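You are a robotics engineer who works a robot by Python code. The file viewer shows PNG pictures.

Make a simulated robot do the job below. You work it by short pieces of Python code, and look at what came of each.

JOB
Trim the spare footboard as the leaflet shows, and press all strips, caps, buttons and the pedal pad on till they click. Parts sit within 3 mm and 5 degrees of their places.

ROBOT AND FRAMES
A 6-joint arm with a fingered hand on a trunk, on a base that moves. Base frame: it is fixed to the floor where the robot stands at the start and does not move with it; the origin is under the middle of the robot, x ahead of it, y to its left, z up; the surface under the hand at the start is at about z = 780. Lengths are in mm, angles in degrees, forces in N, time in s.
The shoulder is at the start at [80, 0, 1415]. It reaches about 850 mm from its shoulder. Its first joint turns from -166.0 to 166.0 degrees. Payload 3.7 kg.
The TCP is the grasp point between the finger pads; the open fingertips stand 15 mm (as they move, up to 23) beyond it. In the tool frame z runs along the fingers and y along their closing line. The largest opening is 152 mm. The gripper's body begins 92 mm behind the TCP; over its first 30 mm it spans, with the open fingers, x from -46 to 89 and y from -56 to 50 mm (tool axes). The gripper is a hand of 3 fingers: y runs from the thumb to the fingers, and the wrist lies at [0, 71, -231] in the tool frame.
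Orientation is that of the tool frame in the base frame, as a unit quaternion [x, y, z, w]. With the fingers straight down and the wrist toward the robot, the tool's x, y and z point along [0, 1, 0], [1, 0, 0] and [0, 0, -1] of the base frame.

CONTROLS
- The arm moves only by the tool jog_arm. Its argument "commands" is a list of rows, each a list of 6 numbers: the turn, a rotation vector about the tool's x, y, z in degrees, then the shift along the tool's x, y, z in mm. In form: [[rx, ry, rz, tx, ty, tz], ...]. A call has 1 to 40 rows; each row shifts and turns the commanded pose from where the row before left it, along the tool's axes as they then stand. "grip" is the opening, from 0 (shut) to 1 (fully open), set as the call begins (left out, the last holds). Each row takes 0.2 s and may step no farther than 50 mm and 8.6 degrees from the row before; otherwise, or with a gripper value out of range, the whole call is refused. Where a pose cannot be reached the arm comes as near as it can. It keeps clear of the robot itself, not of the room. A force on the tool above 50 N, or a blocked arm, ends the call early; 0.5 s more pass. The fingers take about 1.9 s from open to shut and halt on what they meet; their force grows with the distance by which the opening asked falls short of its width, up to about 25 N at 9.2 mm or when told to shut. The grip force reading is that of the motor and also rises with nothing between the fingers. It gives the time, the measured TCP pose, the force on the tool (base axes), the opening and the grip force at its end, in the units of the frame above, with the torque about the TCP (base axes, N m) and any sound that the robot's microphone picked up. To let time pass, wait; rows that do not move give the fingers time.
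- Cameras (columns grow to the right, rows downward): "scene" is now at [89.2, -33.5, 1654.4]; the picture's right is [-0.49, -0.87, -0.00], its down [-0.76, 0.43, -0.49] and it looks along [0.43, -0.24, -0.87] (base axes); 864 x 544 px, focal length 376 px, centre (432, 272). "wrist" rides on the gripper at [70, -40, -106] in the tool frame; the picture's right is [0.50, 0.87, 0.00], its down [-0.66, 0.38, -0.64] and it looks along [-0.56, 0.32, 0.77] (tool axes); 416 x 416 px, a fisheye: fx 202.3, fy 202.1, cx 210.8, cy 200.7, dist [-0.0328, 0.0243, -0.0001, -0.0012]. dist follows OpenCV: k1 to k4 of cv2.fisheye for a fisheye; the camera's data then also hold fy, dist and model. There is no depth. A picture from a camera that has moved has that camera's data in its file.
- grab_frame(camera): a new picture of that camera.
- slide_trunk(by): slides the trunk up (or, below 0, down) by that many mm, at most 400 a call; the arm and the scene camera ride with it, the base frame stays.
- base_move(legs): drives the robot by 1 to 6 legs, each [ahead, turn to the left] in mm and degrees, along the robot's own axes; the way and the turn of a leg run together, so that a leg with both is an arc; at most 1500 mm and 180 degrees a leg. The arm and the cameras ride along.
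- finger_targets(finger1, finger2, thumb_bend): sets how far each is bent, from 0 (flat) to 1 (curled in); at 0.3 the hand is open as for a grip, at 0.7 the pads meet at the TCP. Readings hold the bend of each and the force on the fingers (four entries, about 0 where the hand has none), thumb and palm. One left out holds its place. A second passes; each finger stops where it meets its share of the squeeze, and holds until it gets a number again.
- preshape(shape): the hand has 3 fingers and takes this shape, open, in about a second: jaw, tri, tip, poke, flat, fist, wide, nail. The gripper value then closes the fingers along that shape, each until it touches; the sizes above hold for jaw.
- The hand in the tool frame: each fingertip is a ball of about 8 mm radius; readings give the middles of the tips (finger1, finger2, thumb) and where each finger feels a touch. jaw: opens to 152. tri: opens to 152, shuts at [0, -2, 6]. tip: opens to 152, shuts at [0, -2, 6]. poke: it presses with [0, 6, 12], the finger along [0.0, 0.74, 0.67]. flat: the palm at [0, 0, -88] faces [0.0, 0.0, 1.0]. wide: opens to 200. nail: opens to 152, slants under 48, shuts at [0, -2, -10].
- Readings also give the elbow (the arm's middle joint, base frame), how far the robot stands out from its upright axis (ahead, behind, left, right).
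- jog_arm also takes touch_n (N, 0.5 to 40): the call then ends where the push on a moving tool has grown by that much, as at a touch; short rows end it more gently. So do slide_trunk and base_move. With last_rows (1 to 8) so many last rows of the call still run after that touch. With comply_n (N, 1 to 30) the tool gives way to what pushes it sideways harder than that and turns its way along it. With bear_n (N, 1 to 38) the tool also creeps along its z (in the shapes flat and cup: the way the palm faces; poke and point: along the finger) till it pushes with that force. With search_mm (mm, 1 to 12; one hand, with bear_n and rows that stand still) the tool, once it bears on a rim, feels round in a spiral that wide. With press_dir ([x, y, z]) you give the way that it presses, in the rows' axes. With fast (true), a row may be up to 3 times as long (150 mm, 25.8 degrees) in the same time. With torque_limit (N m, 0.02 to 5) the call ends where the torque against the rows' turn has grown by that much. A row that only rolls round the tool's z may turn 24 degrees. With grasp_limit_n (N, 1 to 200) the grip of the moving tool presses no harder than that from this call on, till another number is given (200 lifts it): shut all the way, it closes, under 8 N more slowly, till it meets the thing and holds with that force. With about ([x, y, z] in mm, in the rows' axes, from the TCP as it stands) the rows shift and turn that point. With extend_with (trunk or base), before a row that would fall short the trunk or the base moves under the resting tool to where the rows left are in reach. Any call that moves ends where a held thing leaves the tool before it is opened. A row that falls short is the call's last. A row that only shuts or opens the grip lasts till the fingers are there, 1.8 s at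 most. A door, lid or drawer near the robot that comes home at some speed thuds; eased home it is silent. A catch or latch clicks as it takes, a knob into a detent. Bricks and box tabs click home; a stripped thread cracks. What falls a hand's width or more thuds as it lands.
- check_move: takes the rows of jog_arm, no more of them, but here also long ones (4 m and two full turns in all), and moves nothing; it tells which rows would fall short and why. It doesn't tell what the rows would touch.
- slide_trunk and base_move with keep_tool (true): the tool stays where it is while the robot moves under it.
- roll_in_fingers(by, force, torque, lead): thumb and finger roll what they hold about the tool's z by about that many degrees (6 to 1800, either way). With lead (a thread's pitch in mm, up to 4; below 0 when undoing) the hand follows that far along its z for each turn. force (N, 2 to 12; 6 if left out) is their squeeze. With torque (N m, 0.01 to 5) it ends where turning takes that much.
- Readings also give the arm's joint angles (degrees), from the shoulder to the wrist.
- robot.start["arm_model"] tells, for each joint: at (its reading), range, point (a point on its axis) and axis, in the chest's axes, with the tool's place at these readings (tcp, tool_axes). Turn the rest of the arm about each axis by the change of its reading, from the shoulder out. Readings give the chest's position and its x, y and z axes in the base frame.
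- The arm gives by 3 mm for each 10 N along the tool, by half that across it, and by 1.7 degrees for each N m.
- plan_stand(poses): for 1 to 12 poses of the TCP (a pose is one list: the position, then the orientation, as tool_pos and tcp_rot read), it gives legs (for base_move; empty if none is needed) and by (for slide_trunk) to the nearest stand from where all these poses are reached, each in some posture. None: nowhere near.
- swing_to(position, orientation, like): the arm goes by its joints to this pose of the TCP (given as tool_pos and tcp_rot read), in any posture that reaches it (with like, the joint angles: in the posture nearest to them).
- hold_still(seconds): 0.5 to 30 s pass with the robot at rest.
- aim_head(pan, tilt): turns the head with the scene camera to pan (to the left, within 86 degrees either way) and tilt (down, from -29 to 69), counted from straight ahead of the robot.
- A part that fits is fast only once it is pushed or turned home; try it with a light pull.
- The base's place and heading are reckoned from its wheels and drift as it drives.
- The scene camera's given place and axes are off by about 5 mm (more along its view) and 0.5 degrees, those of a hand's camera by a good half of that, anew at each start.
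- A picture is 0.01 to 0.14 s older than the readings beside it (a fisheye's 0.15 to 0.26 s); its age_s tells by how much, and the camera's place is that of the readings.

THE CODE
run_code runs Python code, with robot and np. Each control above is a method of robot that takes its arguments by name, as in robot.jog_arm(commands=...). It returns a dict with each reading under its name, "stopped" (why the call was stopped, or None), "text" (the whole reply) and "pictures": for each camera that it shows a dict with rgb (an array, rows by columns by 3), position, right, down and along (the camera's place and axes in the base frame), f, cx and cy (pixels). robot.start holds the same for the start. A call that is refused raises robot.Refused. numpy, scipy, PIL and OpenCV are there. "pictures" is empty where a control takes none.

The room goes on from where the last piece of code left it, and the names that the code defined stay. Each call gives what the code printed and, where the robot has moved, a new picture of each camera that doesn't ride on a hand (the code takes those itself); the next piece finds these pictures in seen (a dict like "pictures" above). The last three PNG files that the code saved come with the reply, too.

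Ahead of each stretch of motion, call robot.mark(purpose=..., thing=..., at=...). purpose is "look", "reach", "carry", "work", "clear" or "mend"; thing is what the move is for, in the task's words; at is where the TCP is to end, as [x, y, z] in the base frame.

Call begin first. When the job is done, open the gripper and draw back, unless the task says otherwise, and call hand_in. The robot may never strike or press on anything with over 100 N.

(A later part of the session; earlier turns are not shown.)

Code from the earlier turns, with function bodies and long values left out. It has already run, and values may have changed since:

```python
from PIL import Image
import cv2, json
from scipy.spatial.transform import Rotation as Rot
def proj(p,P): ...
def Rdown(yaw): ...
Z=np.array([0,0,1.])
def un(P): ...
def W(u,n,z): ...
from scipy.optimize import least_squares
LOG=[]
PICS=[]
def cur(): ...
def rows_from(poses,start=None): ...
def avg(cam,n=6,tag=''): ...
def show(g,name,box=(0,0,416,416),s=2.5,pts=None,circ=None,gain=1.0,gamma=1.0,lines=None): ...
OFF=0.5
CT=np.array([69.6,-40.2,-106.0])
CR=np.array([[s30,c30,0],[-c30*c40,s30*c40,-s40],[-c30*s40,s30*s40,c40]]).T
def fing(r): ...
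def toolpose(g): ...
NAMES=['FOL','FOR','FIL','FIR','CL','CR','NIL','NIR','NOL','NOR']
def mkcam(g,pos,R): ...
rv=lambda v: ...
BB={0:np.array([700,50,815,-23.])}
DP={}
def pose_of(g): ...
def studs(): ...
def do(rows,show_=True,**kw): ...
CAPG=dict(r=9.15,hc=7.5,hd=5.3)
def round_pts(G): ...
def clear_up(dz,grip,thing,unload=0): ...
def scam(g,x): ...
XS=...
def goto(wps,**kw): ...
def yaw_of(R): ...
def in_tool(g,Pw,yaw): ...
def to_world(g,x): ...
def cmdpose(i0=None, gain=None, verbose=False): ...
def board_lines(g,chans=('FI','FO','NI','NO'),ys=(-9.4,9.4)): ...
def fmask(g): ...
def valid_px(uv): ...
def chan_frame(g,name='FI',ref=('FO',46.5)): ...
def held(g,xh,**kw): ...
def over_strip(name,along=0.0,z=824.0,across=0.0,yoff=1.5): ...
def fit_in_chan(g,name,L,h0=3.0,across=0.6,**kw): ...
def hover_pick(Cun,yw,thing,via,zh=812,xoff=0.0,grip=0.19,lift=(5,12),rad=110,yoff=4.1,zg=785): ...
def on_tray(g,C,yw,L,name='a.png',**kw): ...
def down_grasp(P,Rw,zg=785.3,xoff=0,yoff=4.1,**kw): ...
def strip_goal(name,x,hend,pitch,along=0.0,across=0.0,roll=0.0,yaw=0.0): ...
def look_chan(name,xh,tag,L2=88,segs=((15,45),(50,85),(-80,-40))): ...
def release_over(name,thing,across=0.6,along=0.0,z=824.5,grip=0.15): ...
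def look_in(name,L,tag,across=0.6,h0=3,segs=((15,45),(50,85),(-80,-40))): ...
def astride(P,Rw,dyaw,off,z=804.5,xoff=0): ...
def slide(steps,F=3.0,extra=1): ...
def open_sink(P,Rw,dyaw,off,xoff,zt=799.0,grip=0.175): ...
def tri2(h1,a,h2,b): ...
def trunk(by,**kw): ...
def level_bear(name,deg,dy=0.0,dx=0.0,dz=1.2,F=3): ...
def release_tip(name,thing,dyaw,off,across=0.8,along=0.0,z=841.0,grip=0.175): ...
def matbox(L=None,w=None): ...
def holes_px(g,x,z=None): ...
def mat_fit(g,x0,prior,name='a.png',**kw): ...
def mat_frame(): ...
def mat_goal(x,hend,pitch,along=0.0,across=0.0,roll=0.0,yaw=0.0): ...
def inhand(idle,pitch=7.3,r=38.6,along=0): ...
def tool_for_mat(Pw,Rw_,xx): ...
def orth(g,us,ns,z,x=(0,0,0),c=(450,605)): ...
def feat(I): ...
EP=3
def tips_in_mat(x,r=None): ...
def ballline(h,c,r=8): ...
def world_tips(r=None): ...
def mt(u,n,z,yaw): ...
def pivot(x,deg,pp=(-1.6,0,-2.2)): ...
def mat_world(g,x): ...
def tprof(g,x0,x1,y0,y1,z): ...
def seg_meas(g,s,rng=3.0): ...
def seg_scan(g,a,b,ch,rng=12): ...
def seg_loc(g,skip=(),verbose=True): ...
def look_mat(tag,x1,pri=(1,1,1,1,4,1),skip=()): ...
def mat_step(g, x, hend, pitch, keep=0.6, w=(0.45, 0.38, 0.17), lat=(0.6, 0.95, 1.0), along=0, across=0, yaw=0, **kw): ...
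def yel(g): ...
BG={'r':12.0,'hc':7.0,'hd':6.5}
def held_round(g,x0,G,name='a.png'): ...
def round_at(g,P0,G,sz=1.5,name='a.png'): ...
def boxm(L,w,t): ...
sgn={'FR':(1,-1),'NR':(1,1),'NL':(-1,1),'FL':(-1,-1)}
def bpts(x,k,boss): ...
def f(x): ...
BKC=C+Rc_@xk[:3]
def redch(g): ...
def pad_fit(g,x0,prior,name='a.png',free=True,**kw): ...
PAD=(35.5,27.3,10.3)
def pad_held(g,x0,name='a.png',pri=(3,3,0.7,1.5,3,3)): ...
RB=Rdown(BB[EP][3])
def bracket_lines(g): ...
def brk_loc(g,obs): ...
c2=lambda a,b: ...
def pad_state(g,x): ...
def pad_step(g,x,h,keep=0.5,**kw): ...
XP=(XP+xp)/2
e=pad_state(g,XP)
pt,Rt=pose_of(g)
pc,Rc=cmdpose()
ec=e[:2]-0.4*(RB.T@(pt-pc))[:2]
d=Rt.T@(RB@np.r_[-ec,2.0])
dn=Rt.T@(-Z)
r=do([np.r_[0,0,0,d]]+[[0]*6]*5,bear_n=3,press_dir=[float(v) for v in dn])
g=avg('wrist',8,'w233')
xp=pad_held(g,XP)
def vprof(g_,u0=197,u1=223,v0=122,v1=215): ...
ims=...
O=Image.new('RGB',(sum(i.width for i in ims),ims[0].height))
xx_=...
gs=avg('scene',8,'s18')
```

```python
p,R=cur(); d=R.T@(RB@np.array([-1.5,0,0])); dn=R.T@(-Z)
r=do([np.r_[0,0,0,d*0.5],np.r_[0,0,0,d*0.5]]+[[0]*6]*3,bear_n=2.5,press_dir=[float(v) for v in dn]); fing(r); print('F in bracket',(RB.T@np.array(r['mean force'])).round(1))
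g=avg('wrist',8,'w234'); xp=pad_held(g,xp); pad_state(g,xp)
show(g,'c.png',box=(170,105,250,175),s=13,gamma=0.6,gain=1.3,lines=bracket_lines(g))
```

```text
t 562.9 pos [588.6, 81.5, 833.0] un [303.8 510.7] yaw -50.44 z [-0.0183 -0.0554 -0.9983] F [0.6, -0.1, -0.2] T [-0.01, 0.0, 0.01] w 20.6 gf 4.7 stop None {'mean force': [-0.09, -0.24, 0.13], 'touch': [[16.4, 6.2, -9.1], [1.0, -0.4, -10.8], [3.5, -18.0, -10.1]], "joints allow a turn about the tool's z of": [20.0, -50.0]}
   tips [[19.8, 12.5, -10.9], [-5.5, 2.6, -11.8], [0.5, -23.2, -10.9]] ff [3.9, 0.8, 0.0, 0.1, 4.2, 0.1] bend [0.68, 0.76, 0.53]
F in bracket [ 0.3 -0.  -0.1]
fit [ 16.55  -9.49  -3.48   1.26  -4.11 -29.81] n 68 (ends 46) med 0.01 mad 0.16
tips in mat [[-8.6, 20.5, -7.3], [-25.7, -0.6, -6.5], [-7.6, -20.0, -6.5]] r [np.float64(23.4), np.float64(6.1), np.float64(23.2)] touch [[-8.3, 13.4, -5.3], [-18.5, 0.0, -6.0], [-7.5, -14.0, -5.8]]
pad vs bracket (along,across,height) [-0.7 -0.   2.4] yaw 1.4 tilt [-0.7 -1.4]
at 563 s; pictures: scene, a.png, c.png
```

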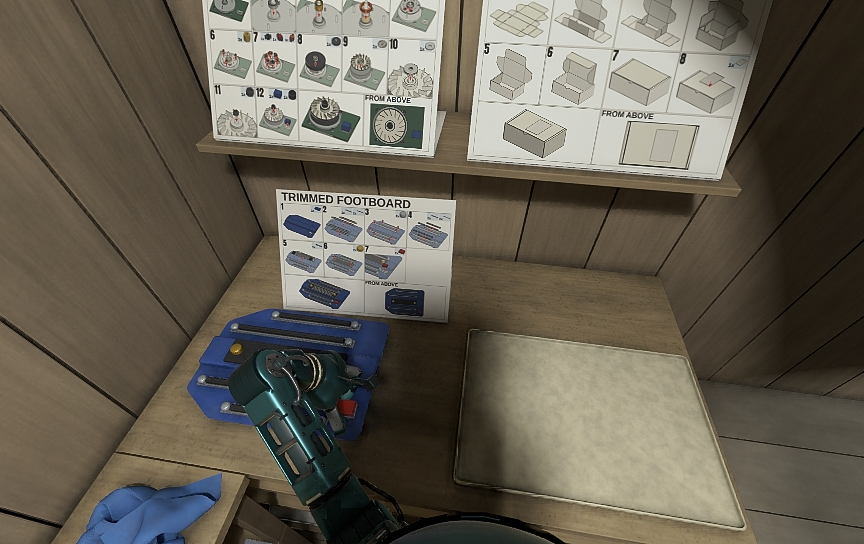

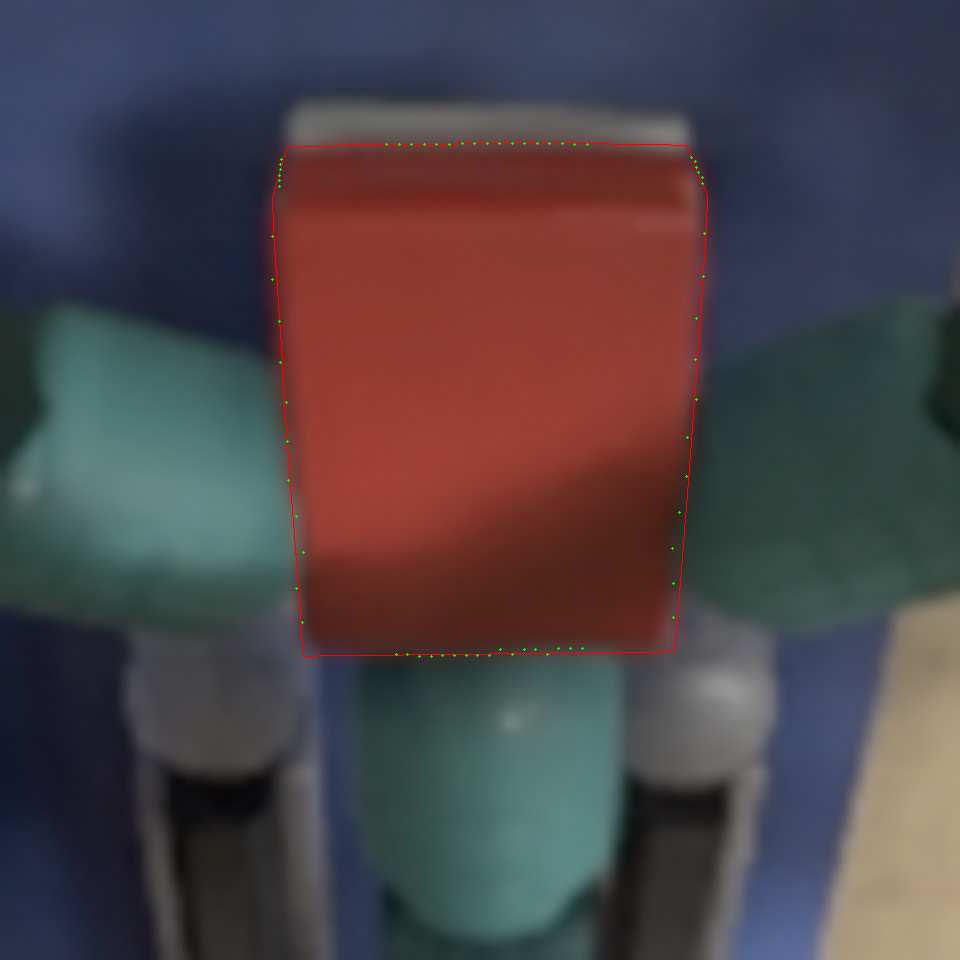

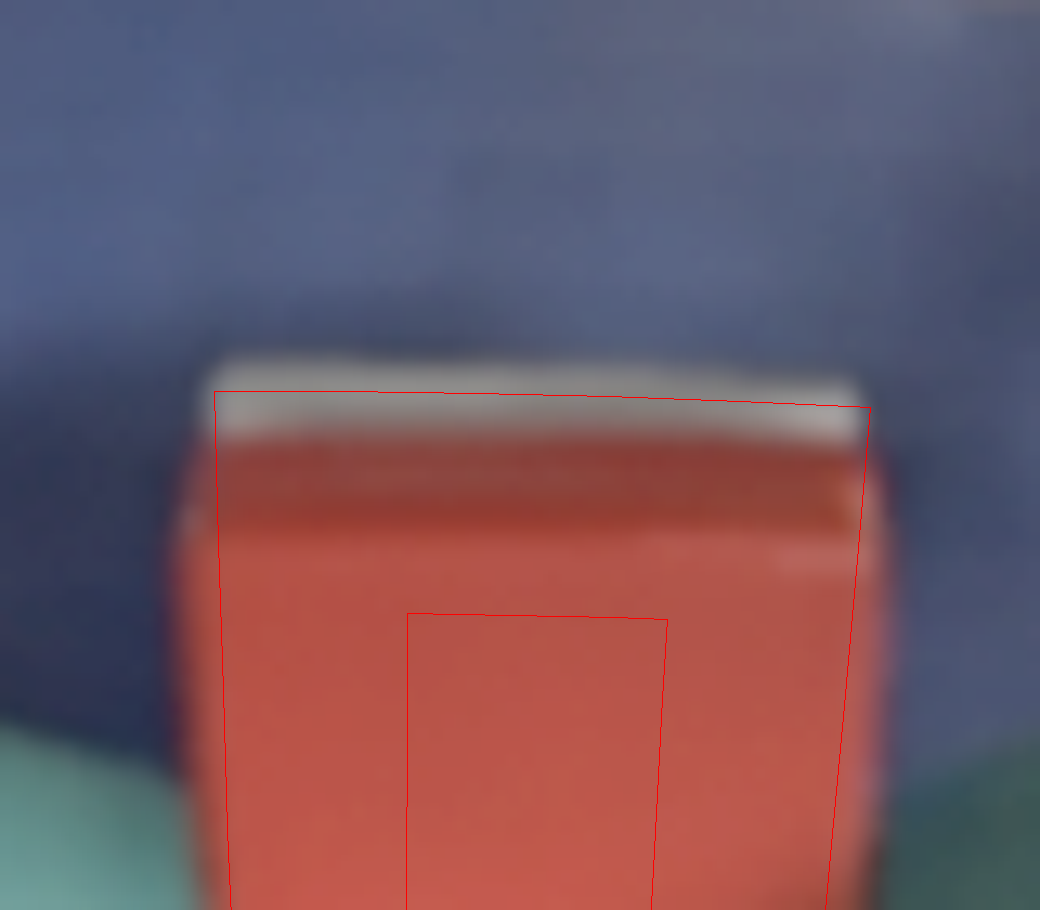

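```python
brk_loc(g,{'FRl':c2(210,356),'NRl':c2(860,378)}); pad_state(g,xp)
Tpr=BKC+Z*15.5; Rpr=Rdown(-50.5); Tpr=Tpr-Rpr@np.array([0,-0.5,0])
robot.mark(purpose='work',thing='pedal pad',at=[float(v) for v in (BKC+Z*8).round(0)])
p,R=cur(); pt,_=pose_of(g); p0=p+0.5*(pt-p)
v=np.degrees(Rot.from_matrix(Rpr@R.T).as_rotvec()); d=Tpr-p0; print(un(d),d[2])
poses=[(p0,R),(p0,R)]+[(p0+np.r_[d[:2]*a,d[2]*b],rv(a*v)@R) for a,b in ((0,0.45),(0.08,0.95),(0.62,1.08),(1,1.05))]
r=do(rows_from(poses,start=(p0,R)),grip=0.262); fing(r)
g=avg('wrist',8,'w235'); x0=in_tool(g,BKC+Z*2,BB[EP][3])
xp=pad_held(g,x0,pri=(3,3,1.2,2,2,3)); pad_state(g,xp)
show(g,'c.png',box=(170,125,250,215),s=11,gamma=0.6,gain=1.3,lines=bracket_lines(g))
```

```text
DP [ 0.03  1.04  0.07 -0.   -0.01  0.02] [ 1.  -0.4] res [ 0.   0.2 -0.  -0.2]
pad vs bracket (along,across,height) [-1.6  0.3  2.5] yaw 1.4 tilt [-0.7 -1.4]
[-19.1516804    0.23998292] 17.59704981669006
t 565.4 pos [583.4, 65.4, 852.0] un [287.  512.1] yaw -50.38 z [ 0.0038  0.0014 -1.    ] F [0.4, 0.2, -0.2] T [0.03, -0.02, -0.01] w 40.4 gf 0.1 stop None {"joints allow a turn about the tool's z of": [10.0, -50.0]}
   tips [[24.7, 14.2, -9.9], [-24.0, 14.7, -10.3], [-0.7, -28.1, -10.8]] ff [0.0, 0.0, 0.0, 0.0, 0.1, 0.0] bend [0.64, 0.65, 0.51]
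fit [ -0.05  -0.11  15.8   -1.41  -3.99 -30.26] n 68 (ends 46) med 0.07 mad 0.23
tips in mat [[12.3, 25.5, -26.0], [-29.9, 1.3, -24.1], [11.7, -23.8, -28.1]] r [np.float64(28.5), np.float64(28.1), np.float64(28.1)] touch []
pad vs bracket (along,across,height) [-1.4 -0.6  1.3] yaw 2.0 tilt [-4.1  1.2]
at 565 s; pictures: scene, a.png, c.png
```

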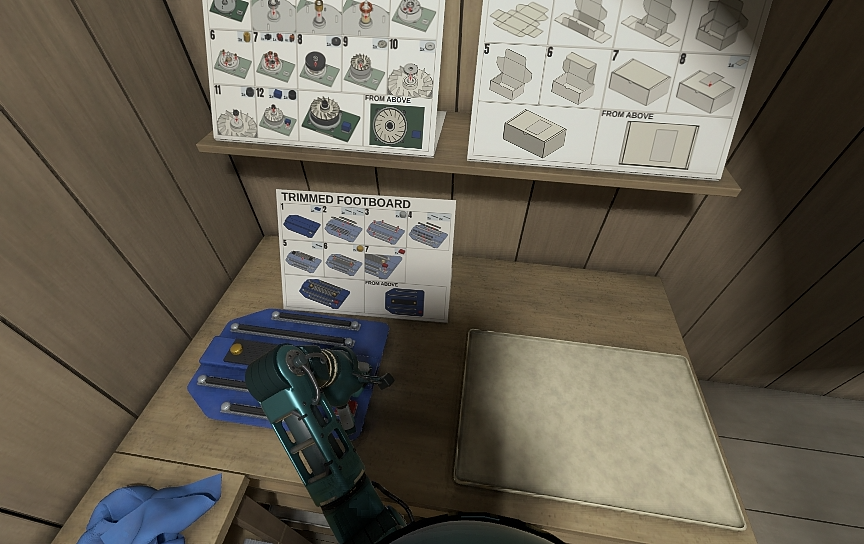

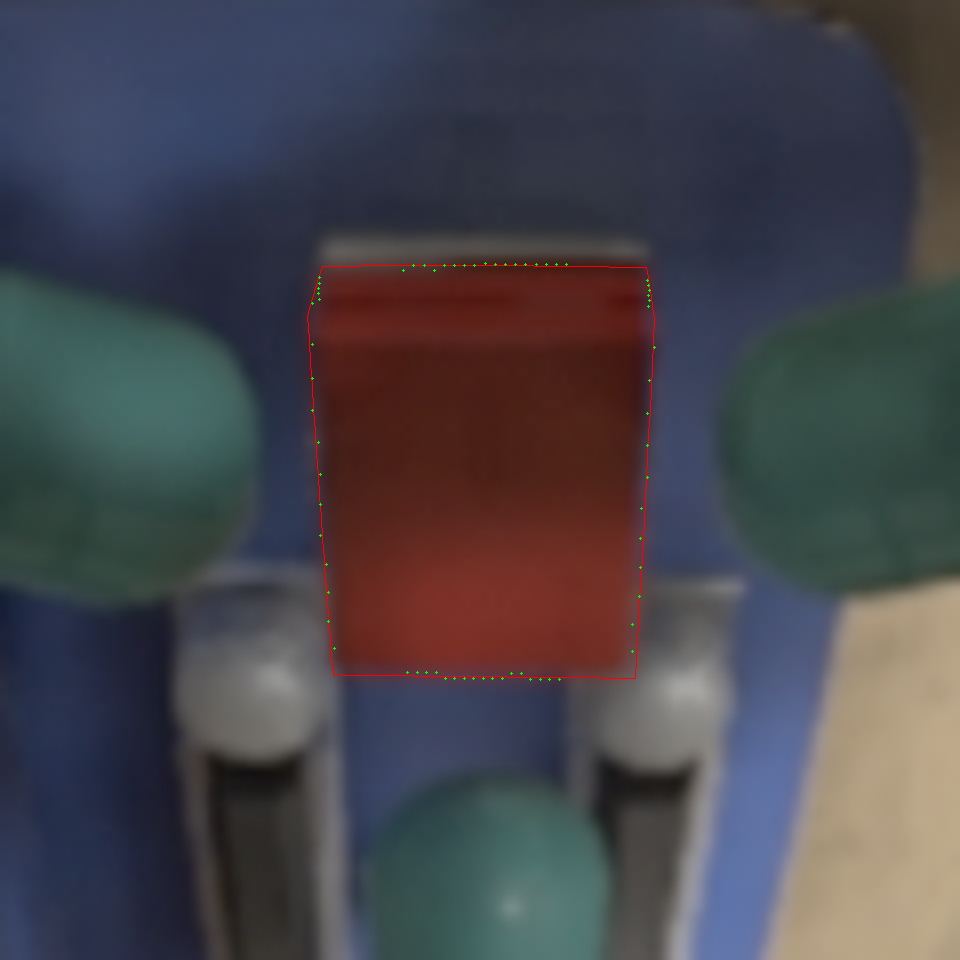

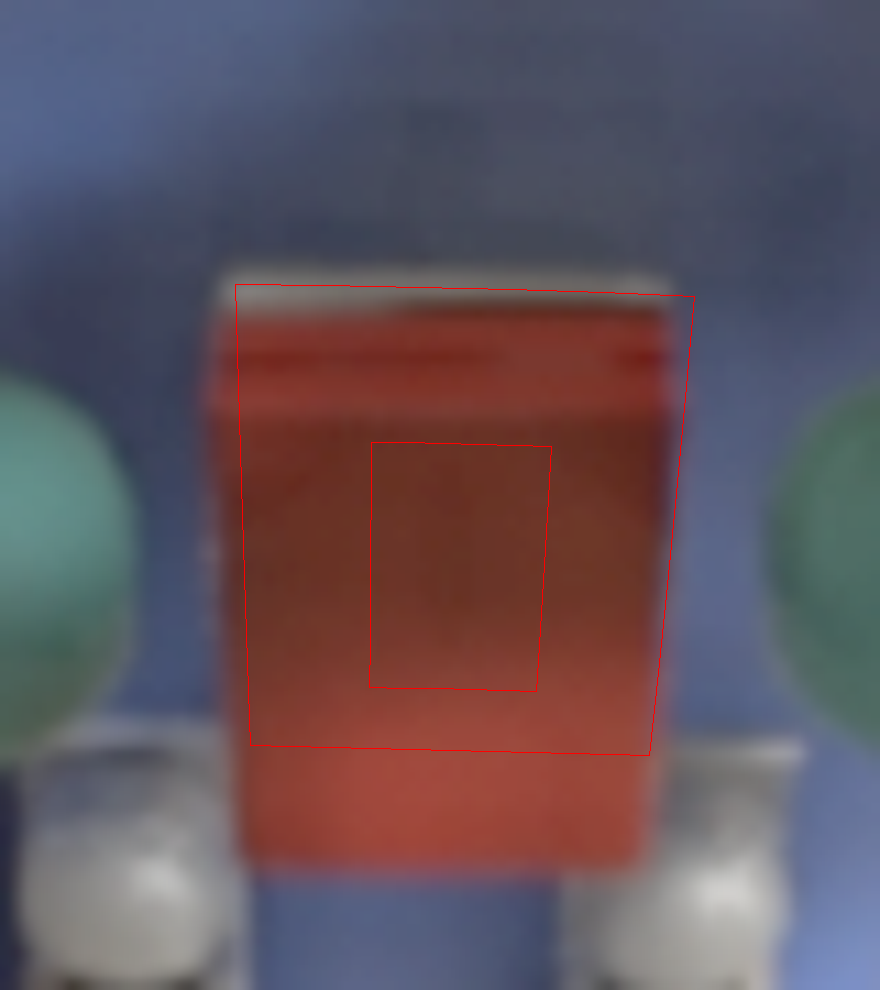

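```python
r=do([[0,0,0,0.4,-0.2,0]]+[[0]*6]*10,bear_n=22,grip=0,grasp_limit_n=12); fing(r); print(r.get('heard'))
```

```text
t 569.3 pos [582.5, 64.7, 844.3] un [286.  511.6] yaw -50.49 z [ 0.0157  0.0035 -0.9999] F [-2.3, 1.7, 22.8] T [0.05, 0.06, -0.01] w 0.1 gf 11.6 stop None {'mean force': [-1.91, 0.7, 18.46], 'touch': [[3.7, 2.0, -6.9], [-3.6, 2.4, -7.6], None], "joints allow a turn about the tool's z of": [20.0, -50.0], 'heard': 'snap'}
   tips [[5.8, 4.7, -9.5], [-5.4, 3.0, -9.8], [0.7, -7.6, -11.7]] ff [32.6, 29.8, 0.1, 0.0, 0.0, 0.0] bend [0.76, 0.76, 0.9]
snap
at 569 s; pictures: scene
```

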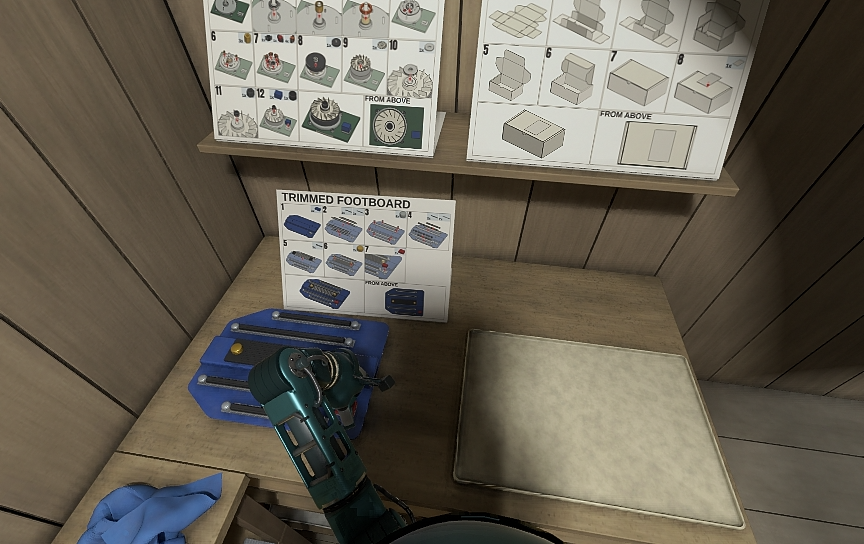

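```python
r=clear_up(32,0.28,'pedal pad',unload=15); fing(r)
g=avg('wrist',8,'w236'); x0=in_tool(g,BKC,BB[EP][3])
xp=pad_held(g,x0,pri=(3,3,1.5,2,2,3)); pad_state(g,xp)
show(g,'c.png',box=(170,115,250,205),s=11,gamma=0.6,gain=1.3,lines=bracket_lines(g)); show(g,'b.png',s=2.3,gamma=0.7,lines=board_lines(g))
TE=W(20,610,945)
goto([(W(220,545,905),Rdown(-52)),(TE,Rdown(-62))],rad=100,run=False)
```

```text
t 570.5 pos [582.2, 65.1, 880.1] un [286.2 511.1] yaw -50.38 z [ 0.0051 -0.0024 -1.    ] F [0.2, 0.0, -0.2] T [0.04, 0.0, -0.01] w 41.0 gf 0.0 stop None {"joints allow a turn about the tool's z of": [10.0, -50.0]}
   tips [[24.9, 15.1, -9.7], [-24.8, 14.8, -8.8], [-0.2, -29.8, -9.0]] ff [0.0, 0.1, 0.0, 0.0, 0.0, 0.0] bend [0.63, 0.64, 0.5]
fit [  1.17  -0.17  45.57  -0.1   -0.91 -29.75] n 68 (ends 46) med -0.02 mad 0.03
tips in mat [[12.1, 25.1, -55.4], [-30.8, 0.2, -53.9], [12.6, -26.3, -54.8]] r [np.float64(29.1), np.float64(28.9), np.float64(29.8)] touch []
pad vs bracket (along,across,height) [-0.3  0.1 -0.7] yaw 1.3 tilt [-0.9 -0.1]
max err 0.0 J6min -111 J7 -155..-130 J4min 114 elbow zmin 972 (n 314)
[[269, 520, 886], [240, 534, 897], [205, 548, 906], [169, 561, 915], [132, 574, 923], [95, 585, 930], [59, 597, 937], [33, 606, 942], [20, 610, 945]]
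at 571 s; pictures: scene, a.png, c.png, b.png
```

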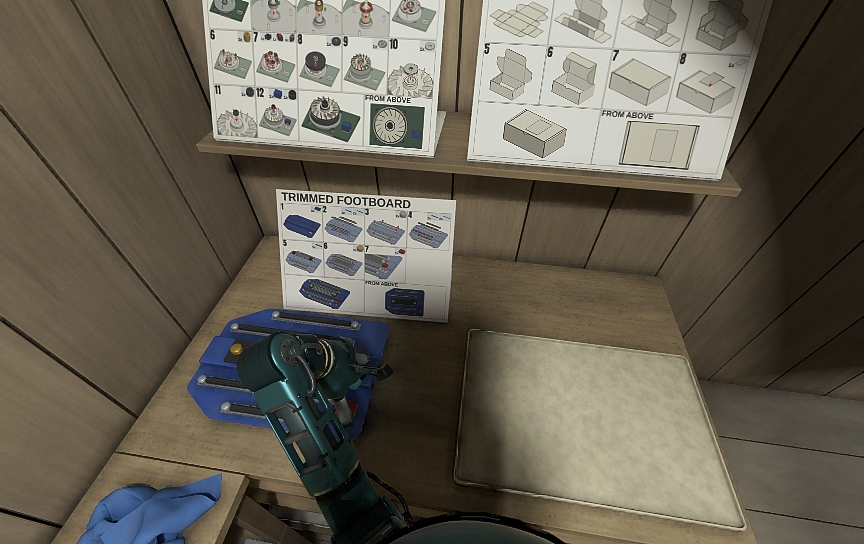

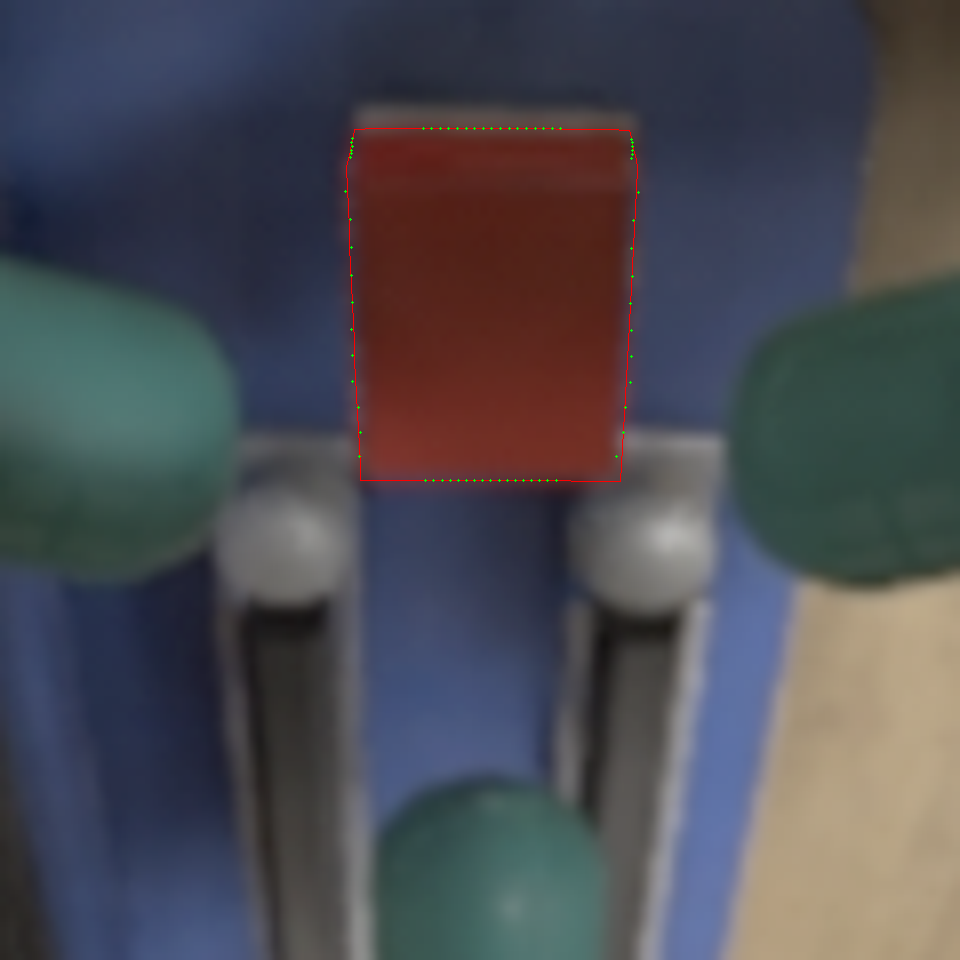

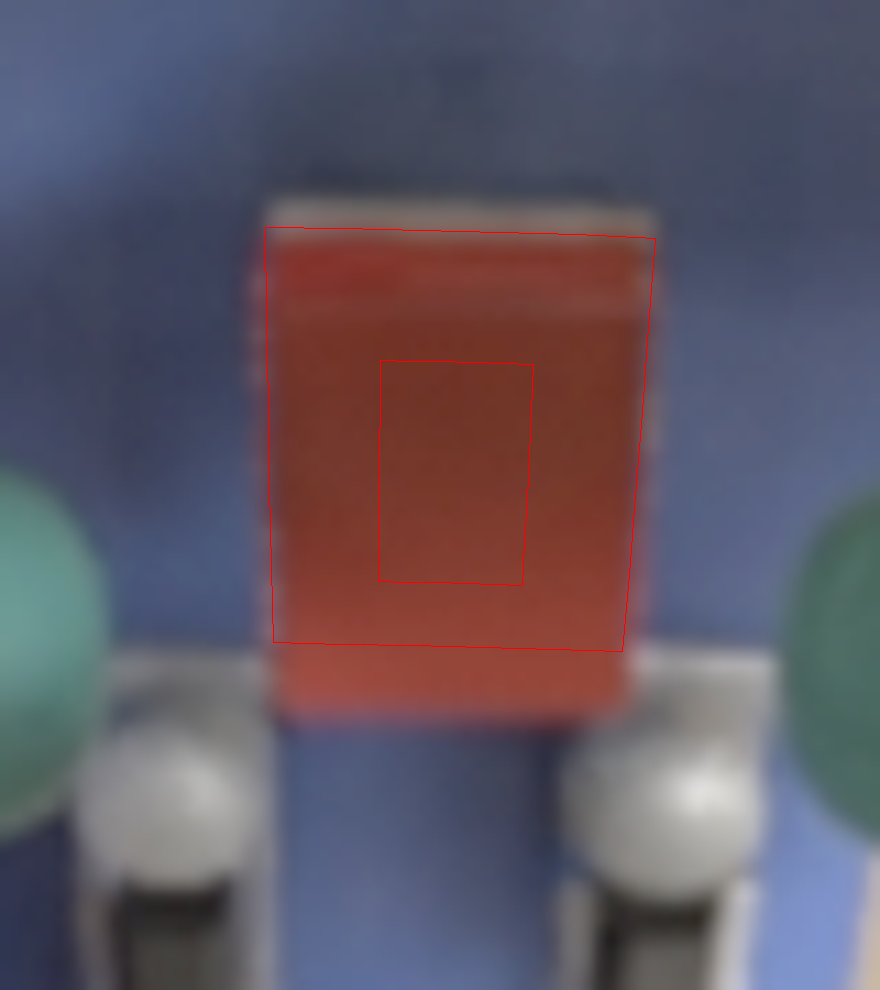

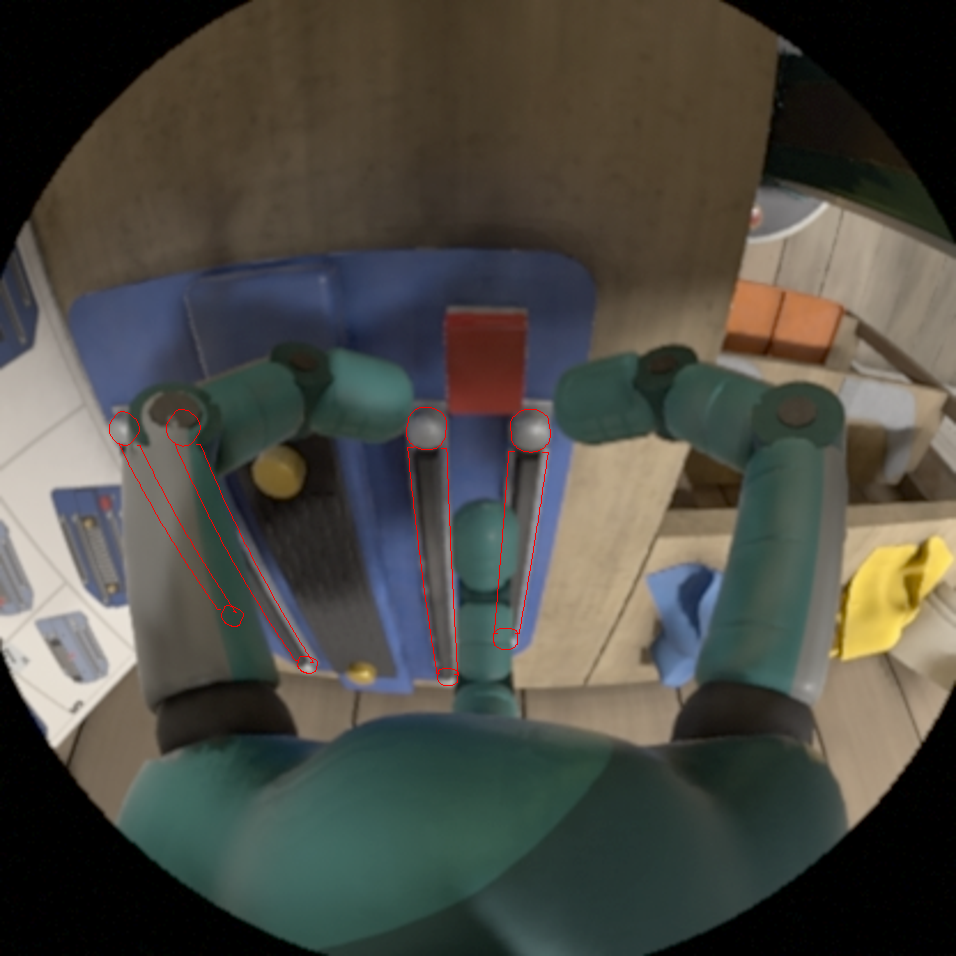

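```python
robot.mark(purpose='clear',thing='footboard',at=[float(v) for v in TE.round(0)])
r=goto([(W(220,545,905),Rdown(-52)),(TE,Rdown(-62))],rad=100,grip=1.0)
gs=avg('scene',12,'s19'); hs_=scam(gs,XS)
show(gs,'a.png',box=(170,180,480,450),s=4.6,gamma=0.75)
g=avg('wrist',8,'w237'); show(g,'b.png',s=2.3,gamma=0.7)
print([(l['time'],l['heard']) for l in LOG if l.get('heard')])
```

```text
max err 0.0 J6min -111 J7 -155..-130 J4min 114 elbow zmin 972 (n 314)
[[269, 520, 886], [240, 534, 897], [205, 548, 906], [169, 561, 915], [132, 574, 923], [95, 585, 930], [59, 597, 937], [33, 606, 942], [20, 610, 945]]
t 572.8 pos [568.4, -218.0, 947.7] un [ 20.  608.4] yaw -61.87 z [-0.0029  0.0034 -1.    ] F [-0.4, 0.2, -0.7] T [0.0, 0.0, -0.05] w 151.5 gf 0.1 stop None {"joints allow a turn about the tool's z of": [20.0, -20.0]}
   tips [[73.1, 42.4, 5.7], [-72.9, 41.8, 6.0], [0.2, -84.1, 5.4]] ff [0.0, 0.0, 0.0, 0.0, 0.0, 0.0] bend [0.3, 0.29, 0.3]
[(139.5, 'snap'), (161.2, 'snap'), (183.7, 'snap'), (216.4, 'snap'), (250.5, 'snap'), (276.1, 'snap'), (321.8, 'snap'), (344.6, 'snap'), (367.4, 'snap'), (388.9, 'snap'), (412.8, 'snap'), (435.1, 'snap'), (513.4, 'snap'), (543.8, 'snap'), (569.3, 'snap')]
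at 573 s; pictures: scene, a.png, b.png
```

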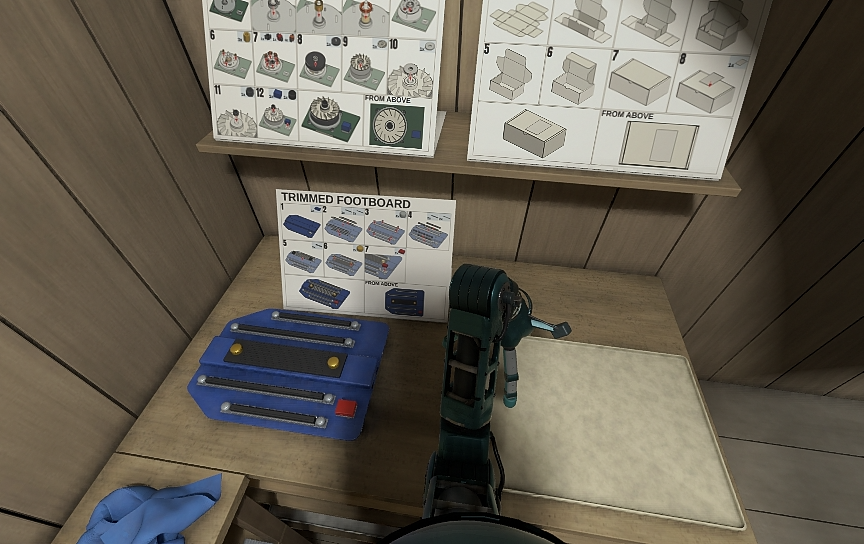

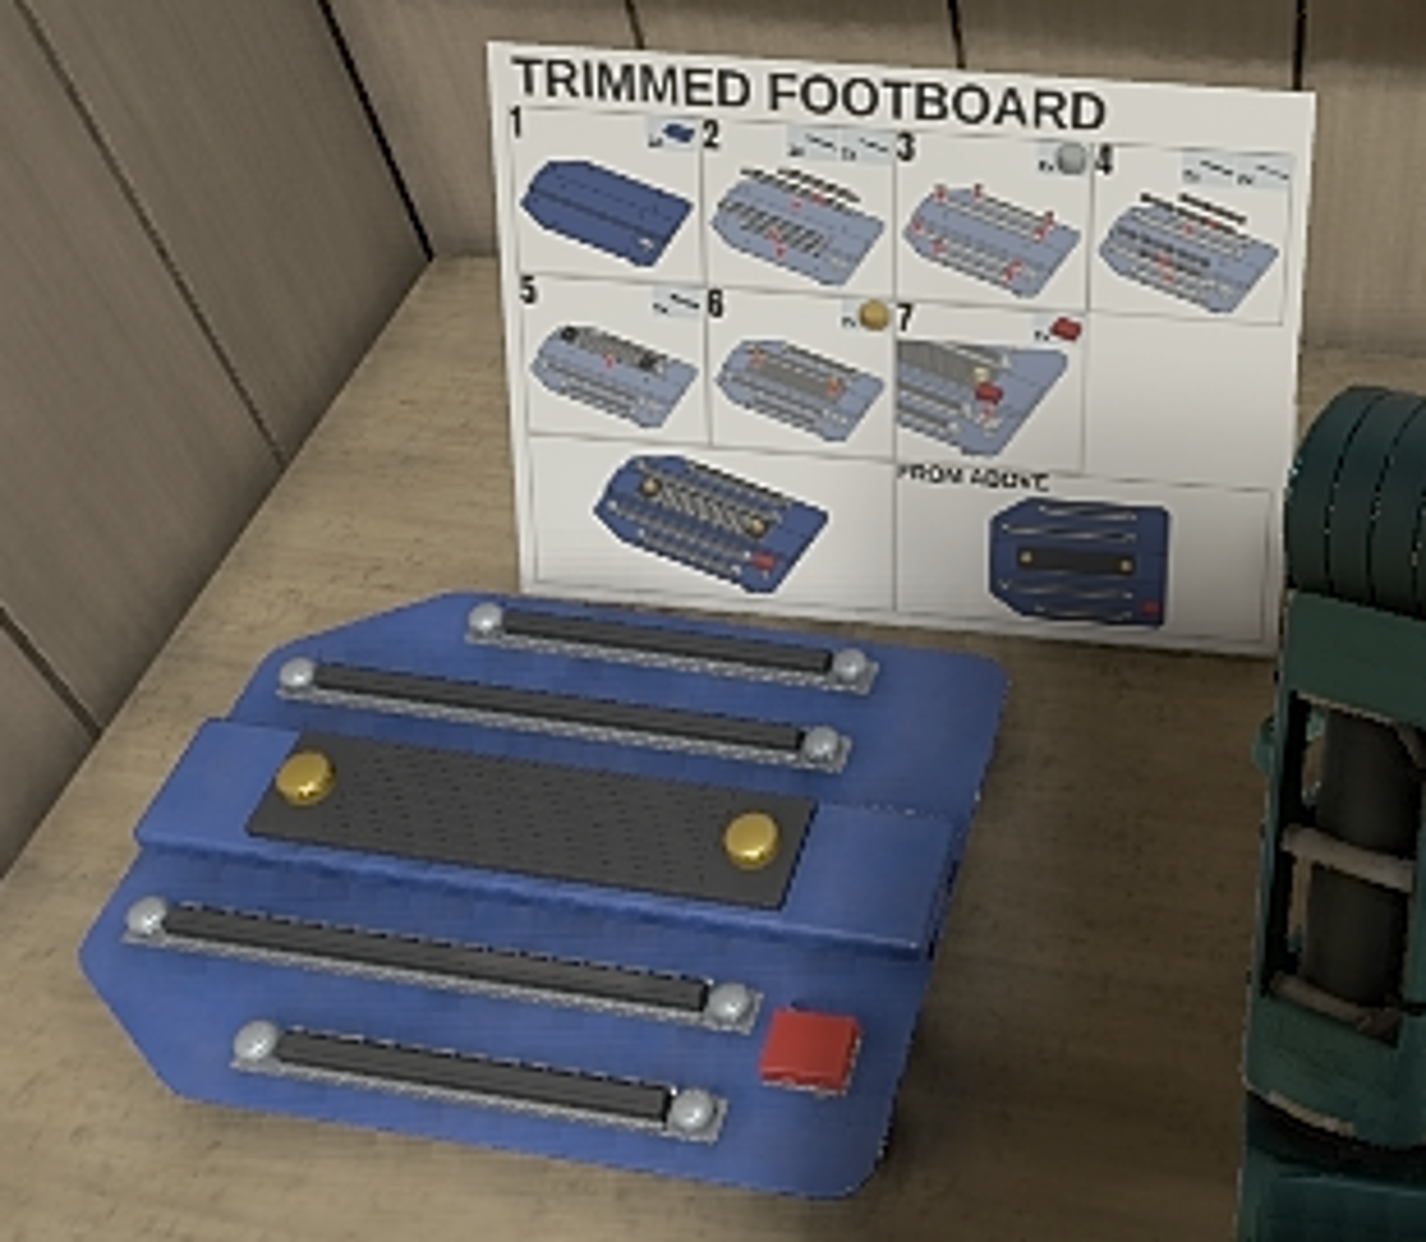

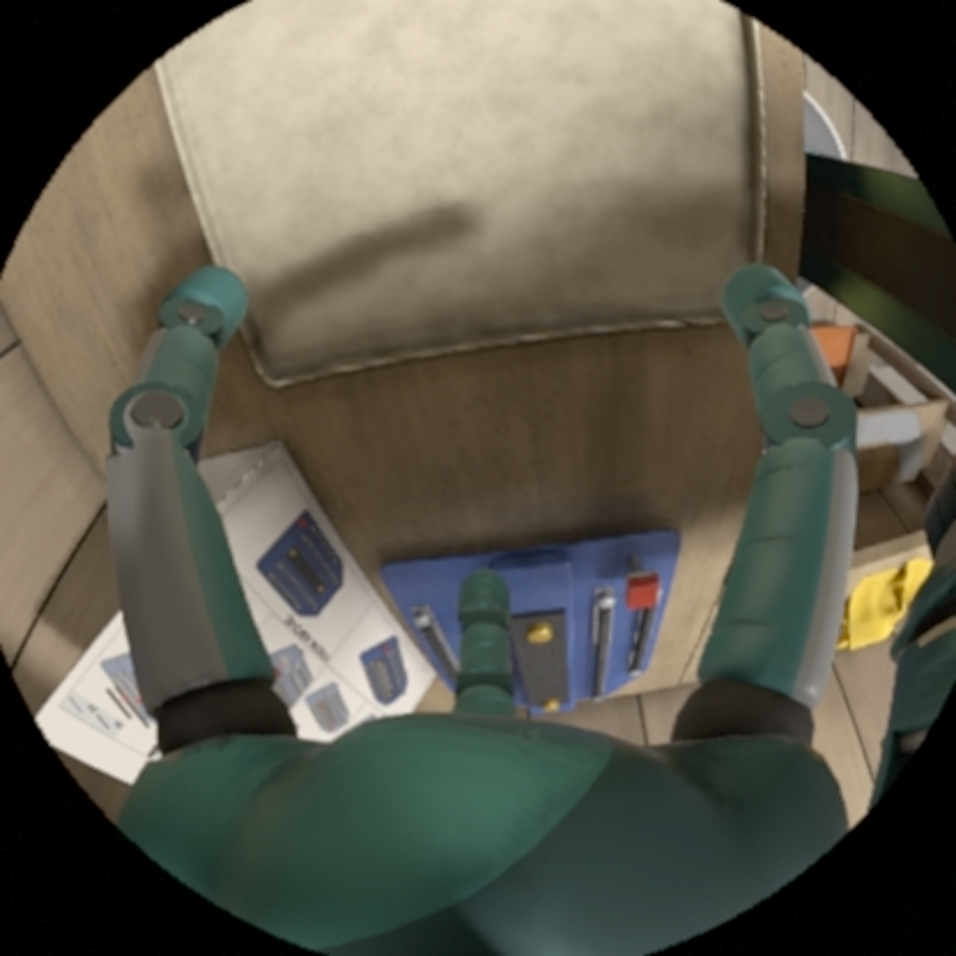

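```python
C,Rc_=mat_frame(); V,F=matbox(); Vw=C+V@Rc_.T+Z*1.2; ST=studs()
def hull(P): uv=proj(hs_,P); k=cv2.convexHull(uv.astype(np.float32),returnPoints=False)[:,0]; return np.vstack([uv[k],uv[k[:1]]])
L=[hull(Vw),hull(BKC+boxm(*PAD)[0]@RB.T)]
for n in NAMES:
    G_=BG if n in ('CL','CR') else CAPG; z=830 if n in ('CL','CR') else ST[n][2]-6.3
    L.append(hull(ST[n]*[1,1,0]+Z*z+round_pts(G_)*[1,1,-1]))
show(gs,'a.png',box=(180,300,400,445),s=7,gamma=0.7,lines=L)
Image.fromarray(robot.start['pictures']['scene']['rgb']).save('b.png')
```

```text
at 573 s; pictures: a.png, b.png
```

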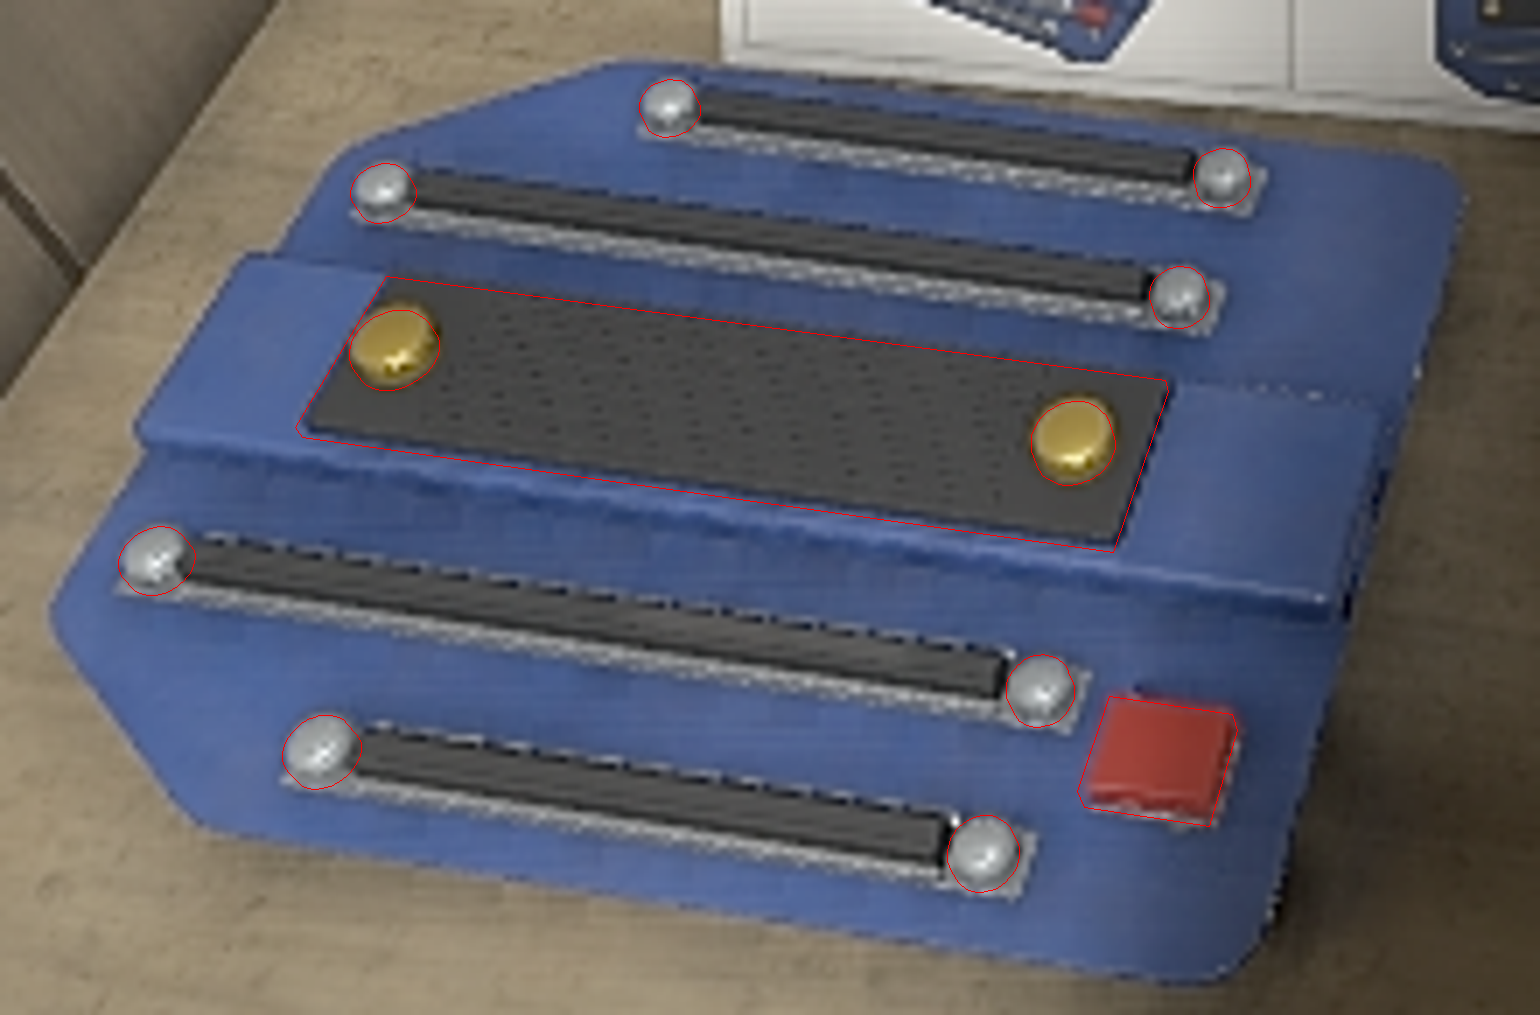

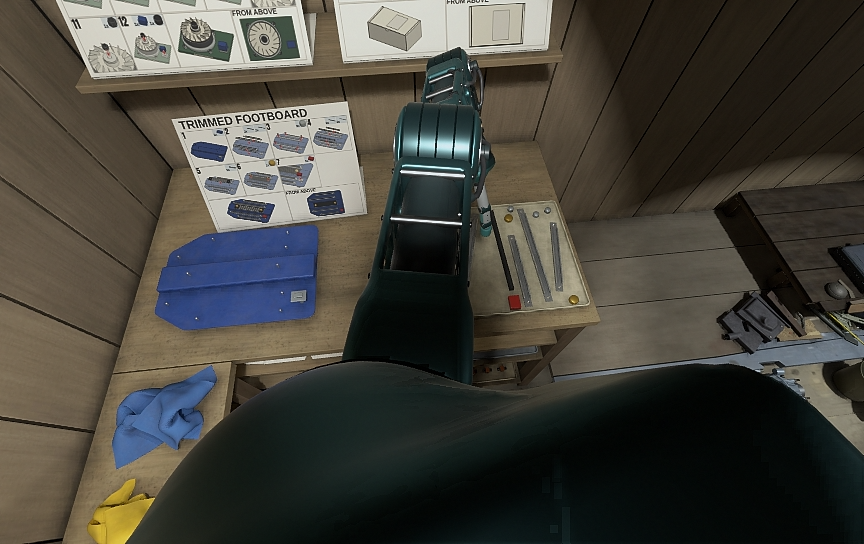

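Request:
hand_in()

```text
Handed in.
```

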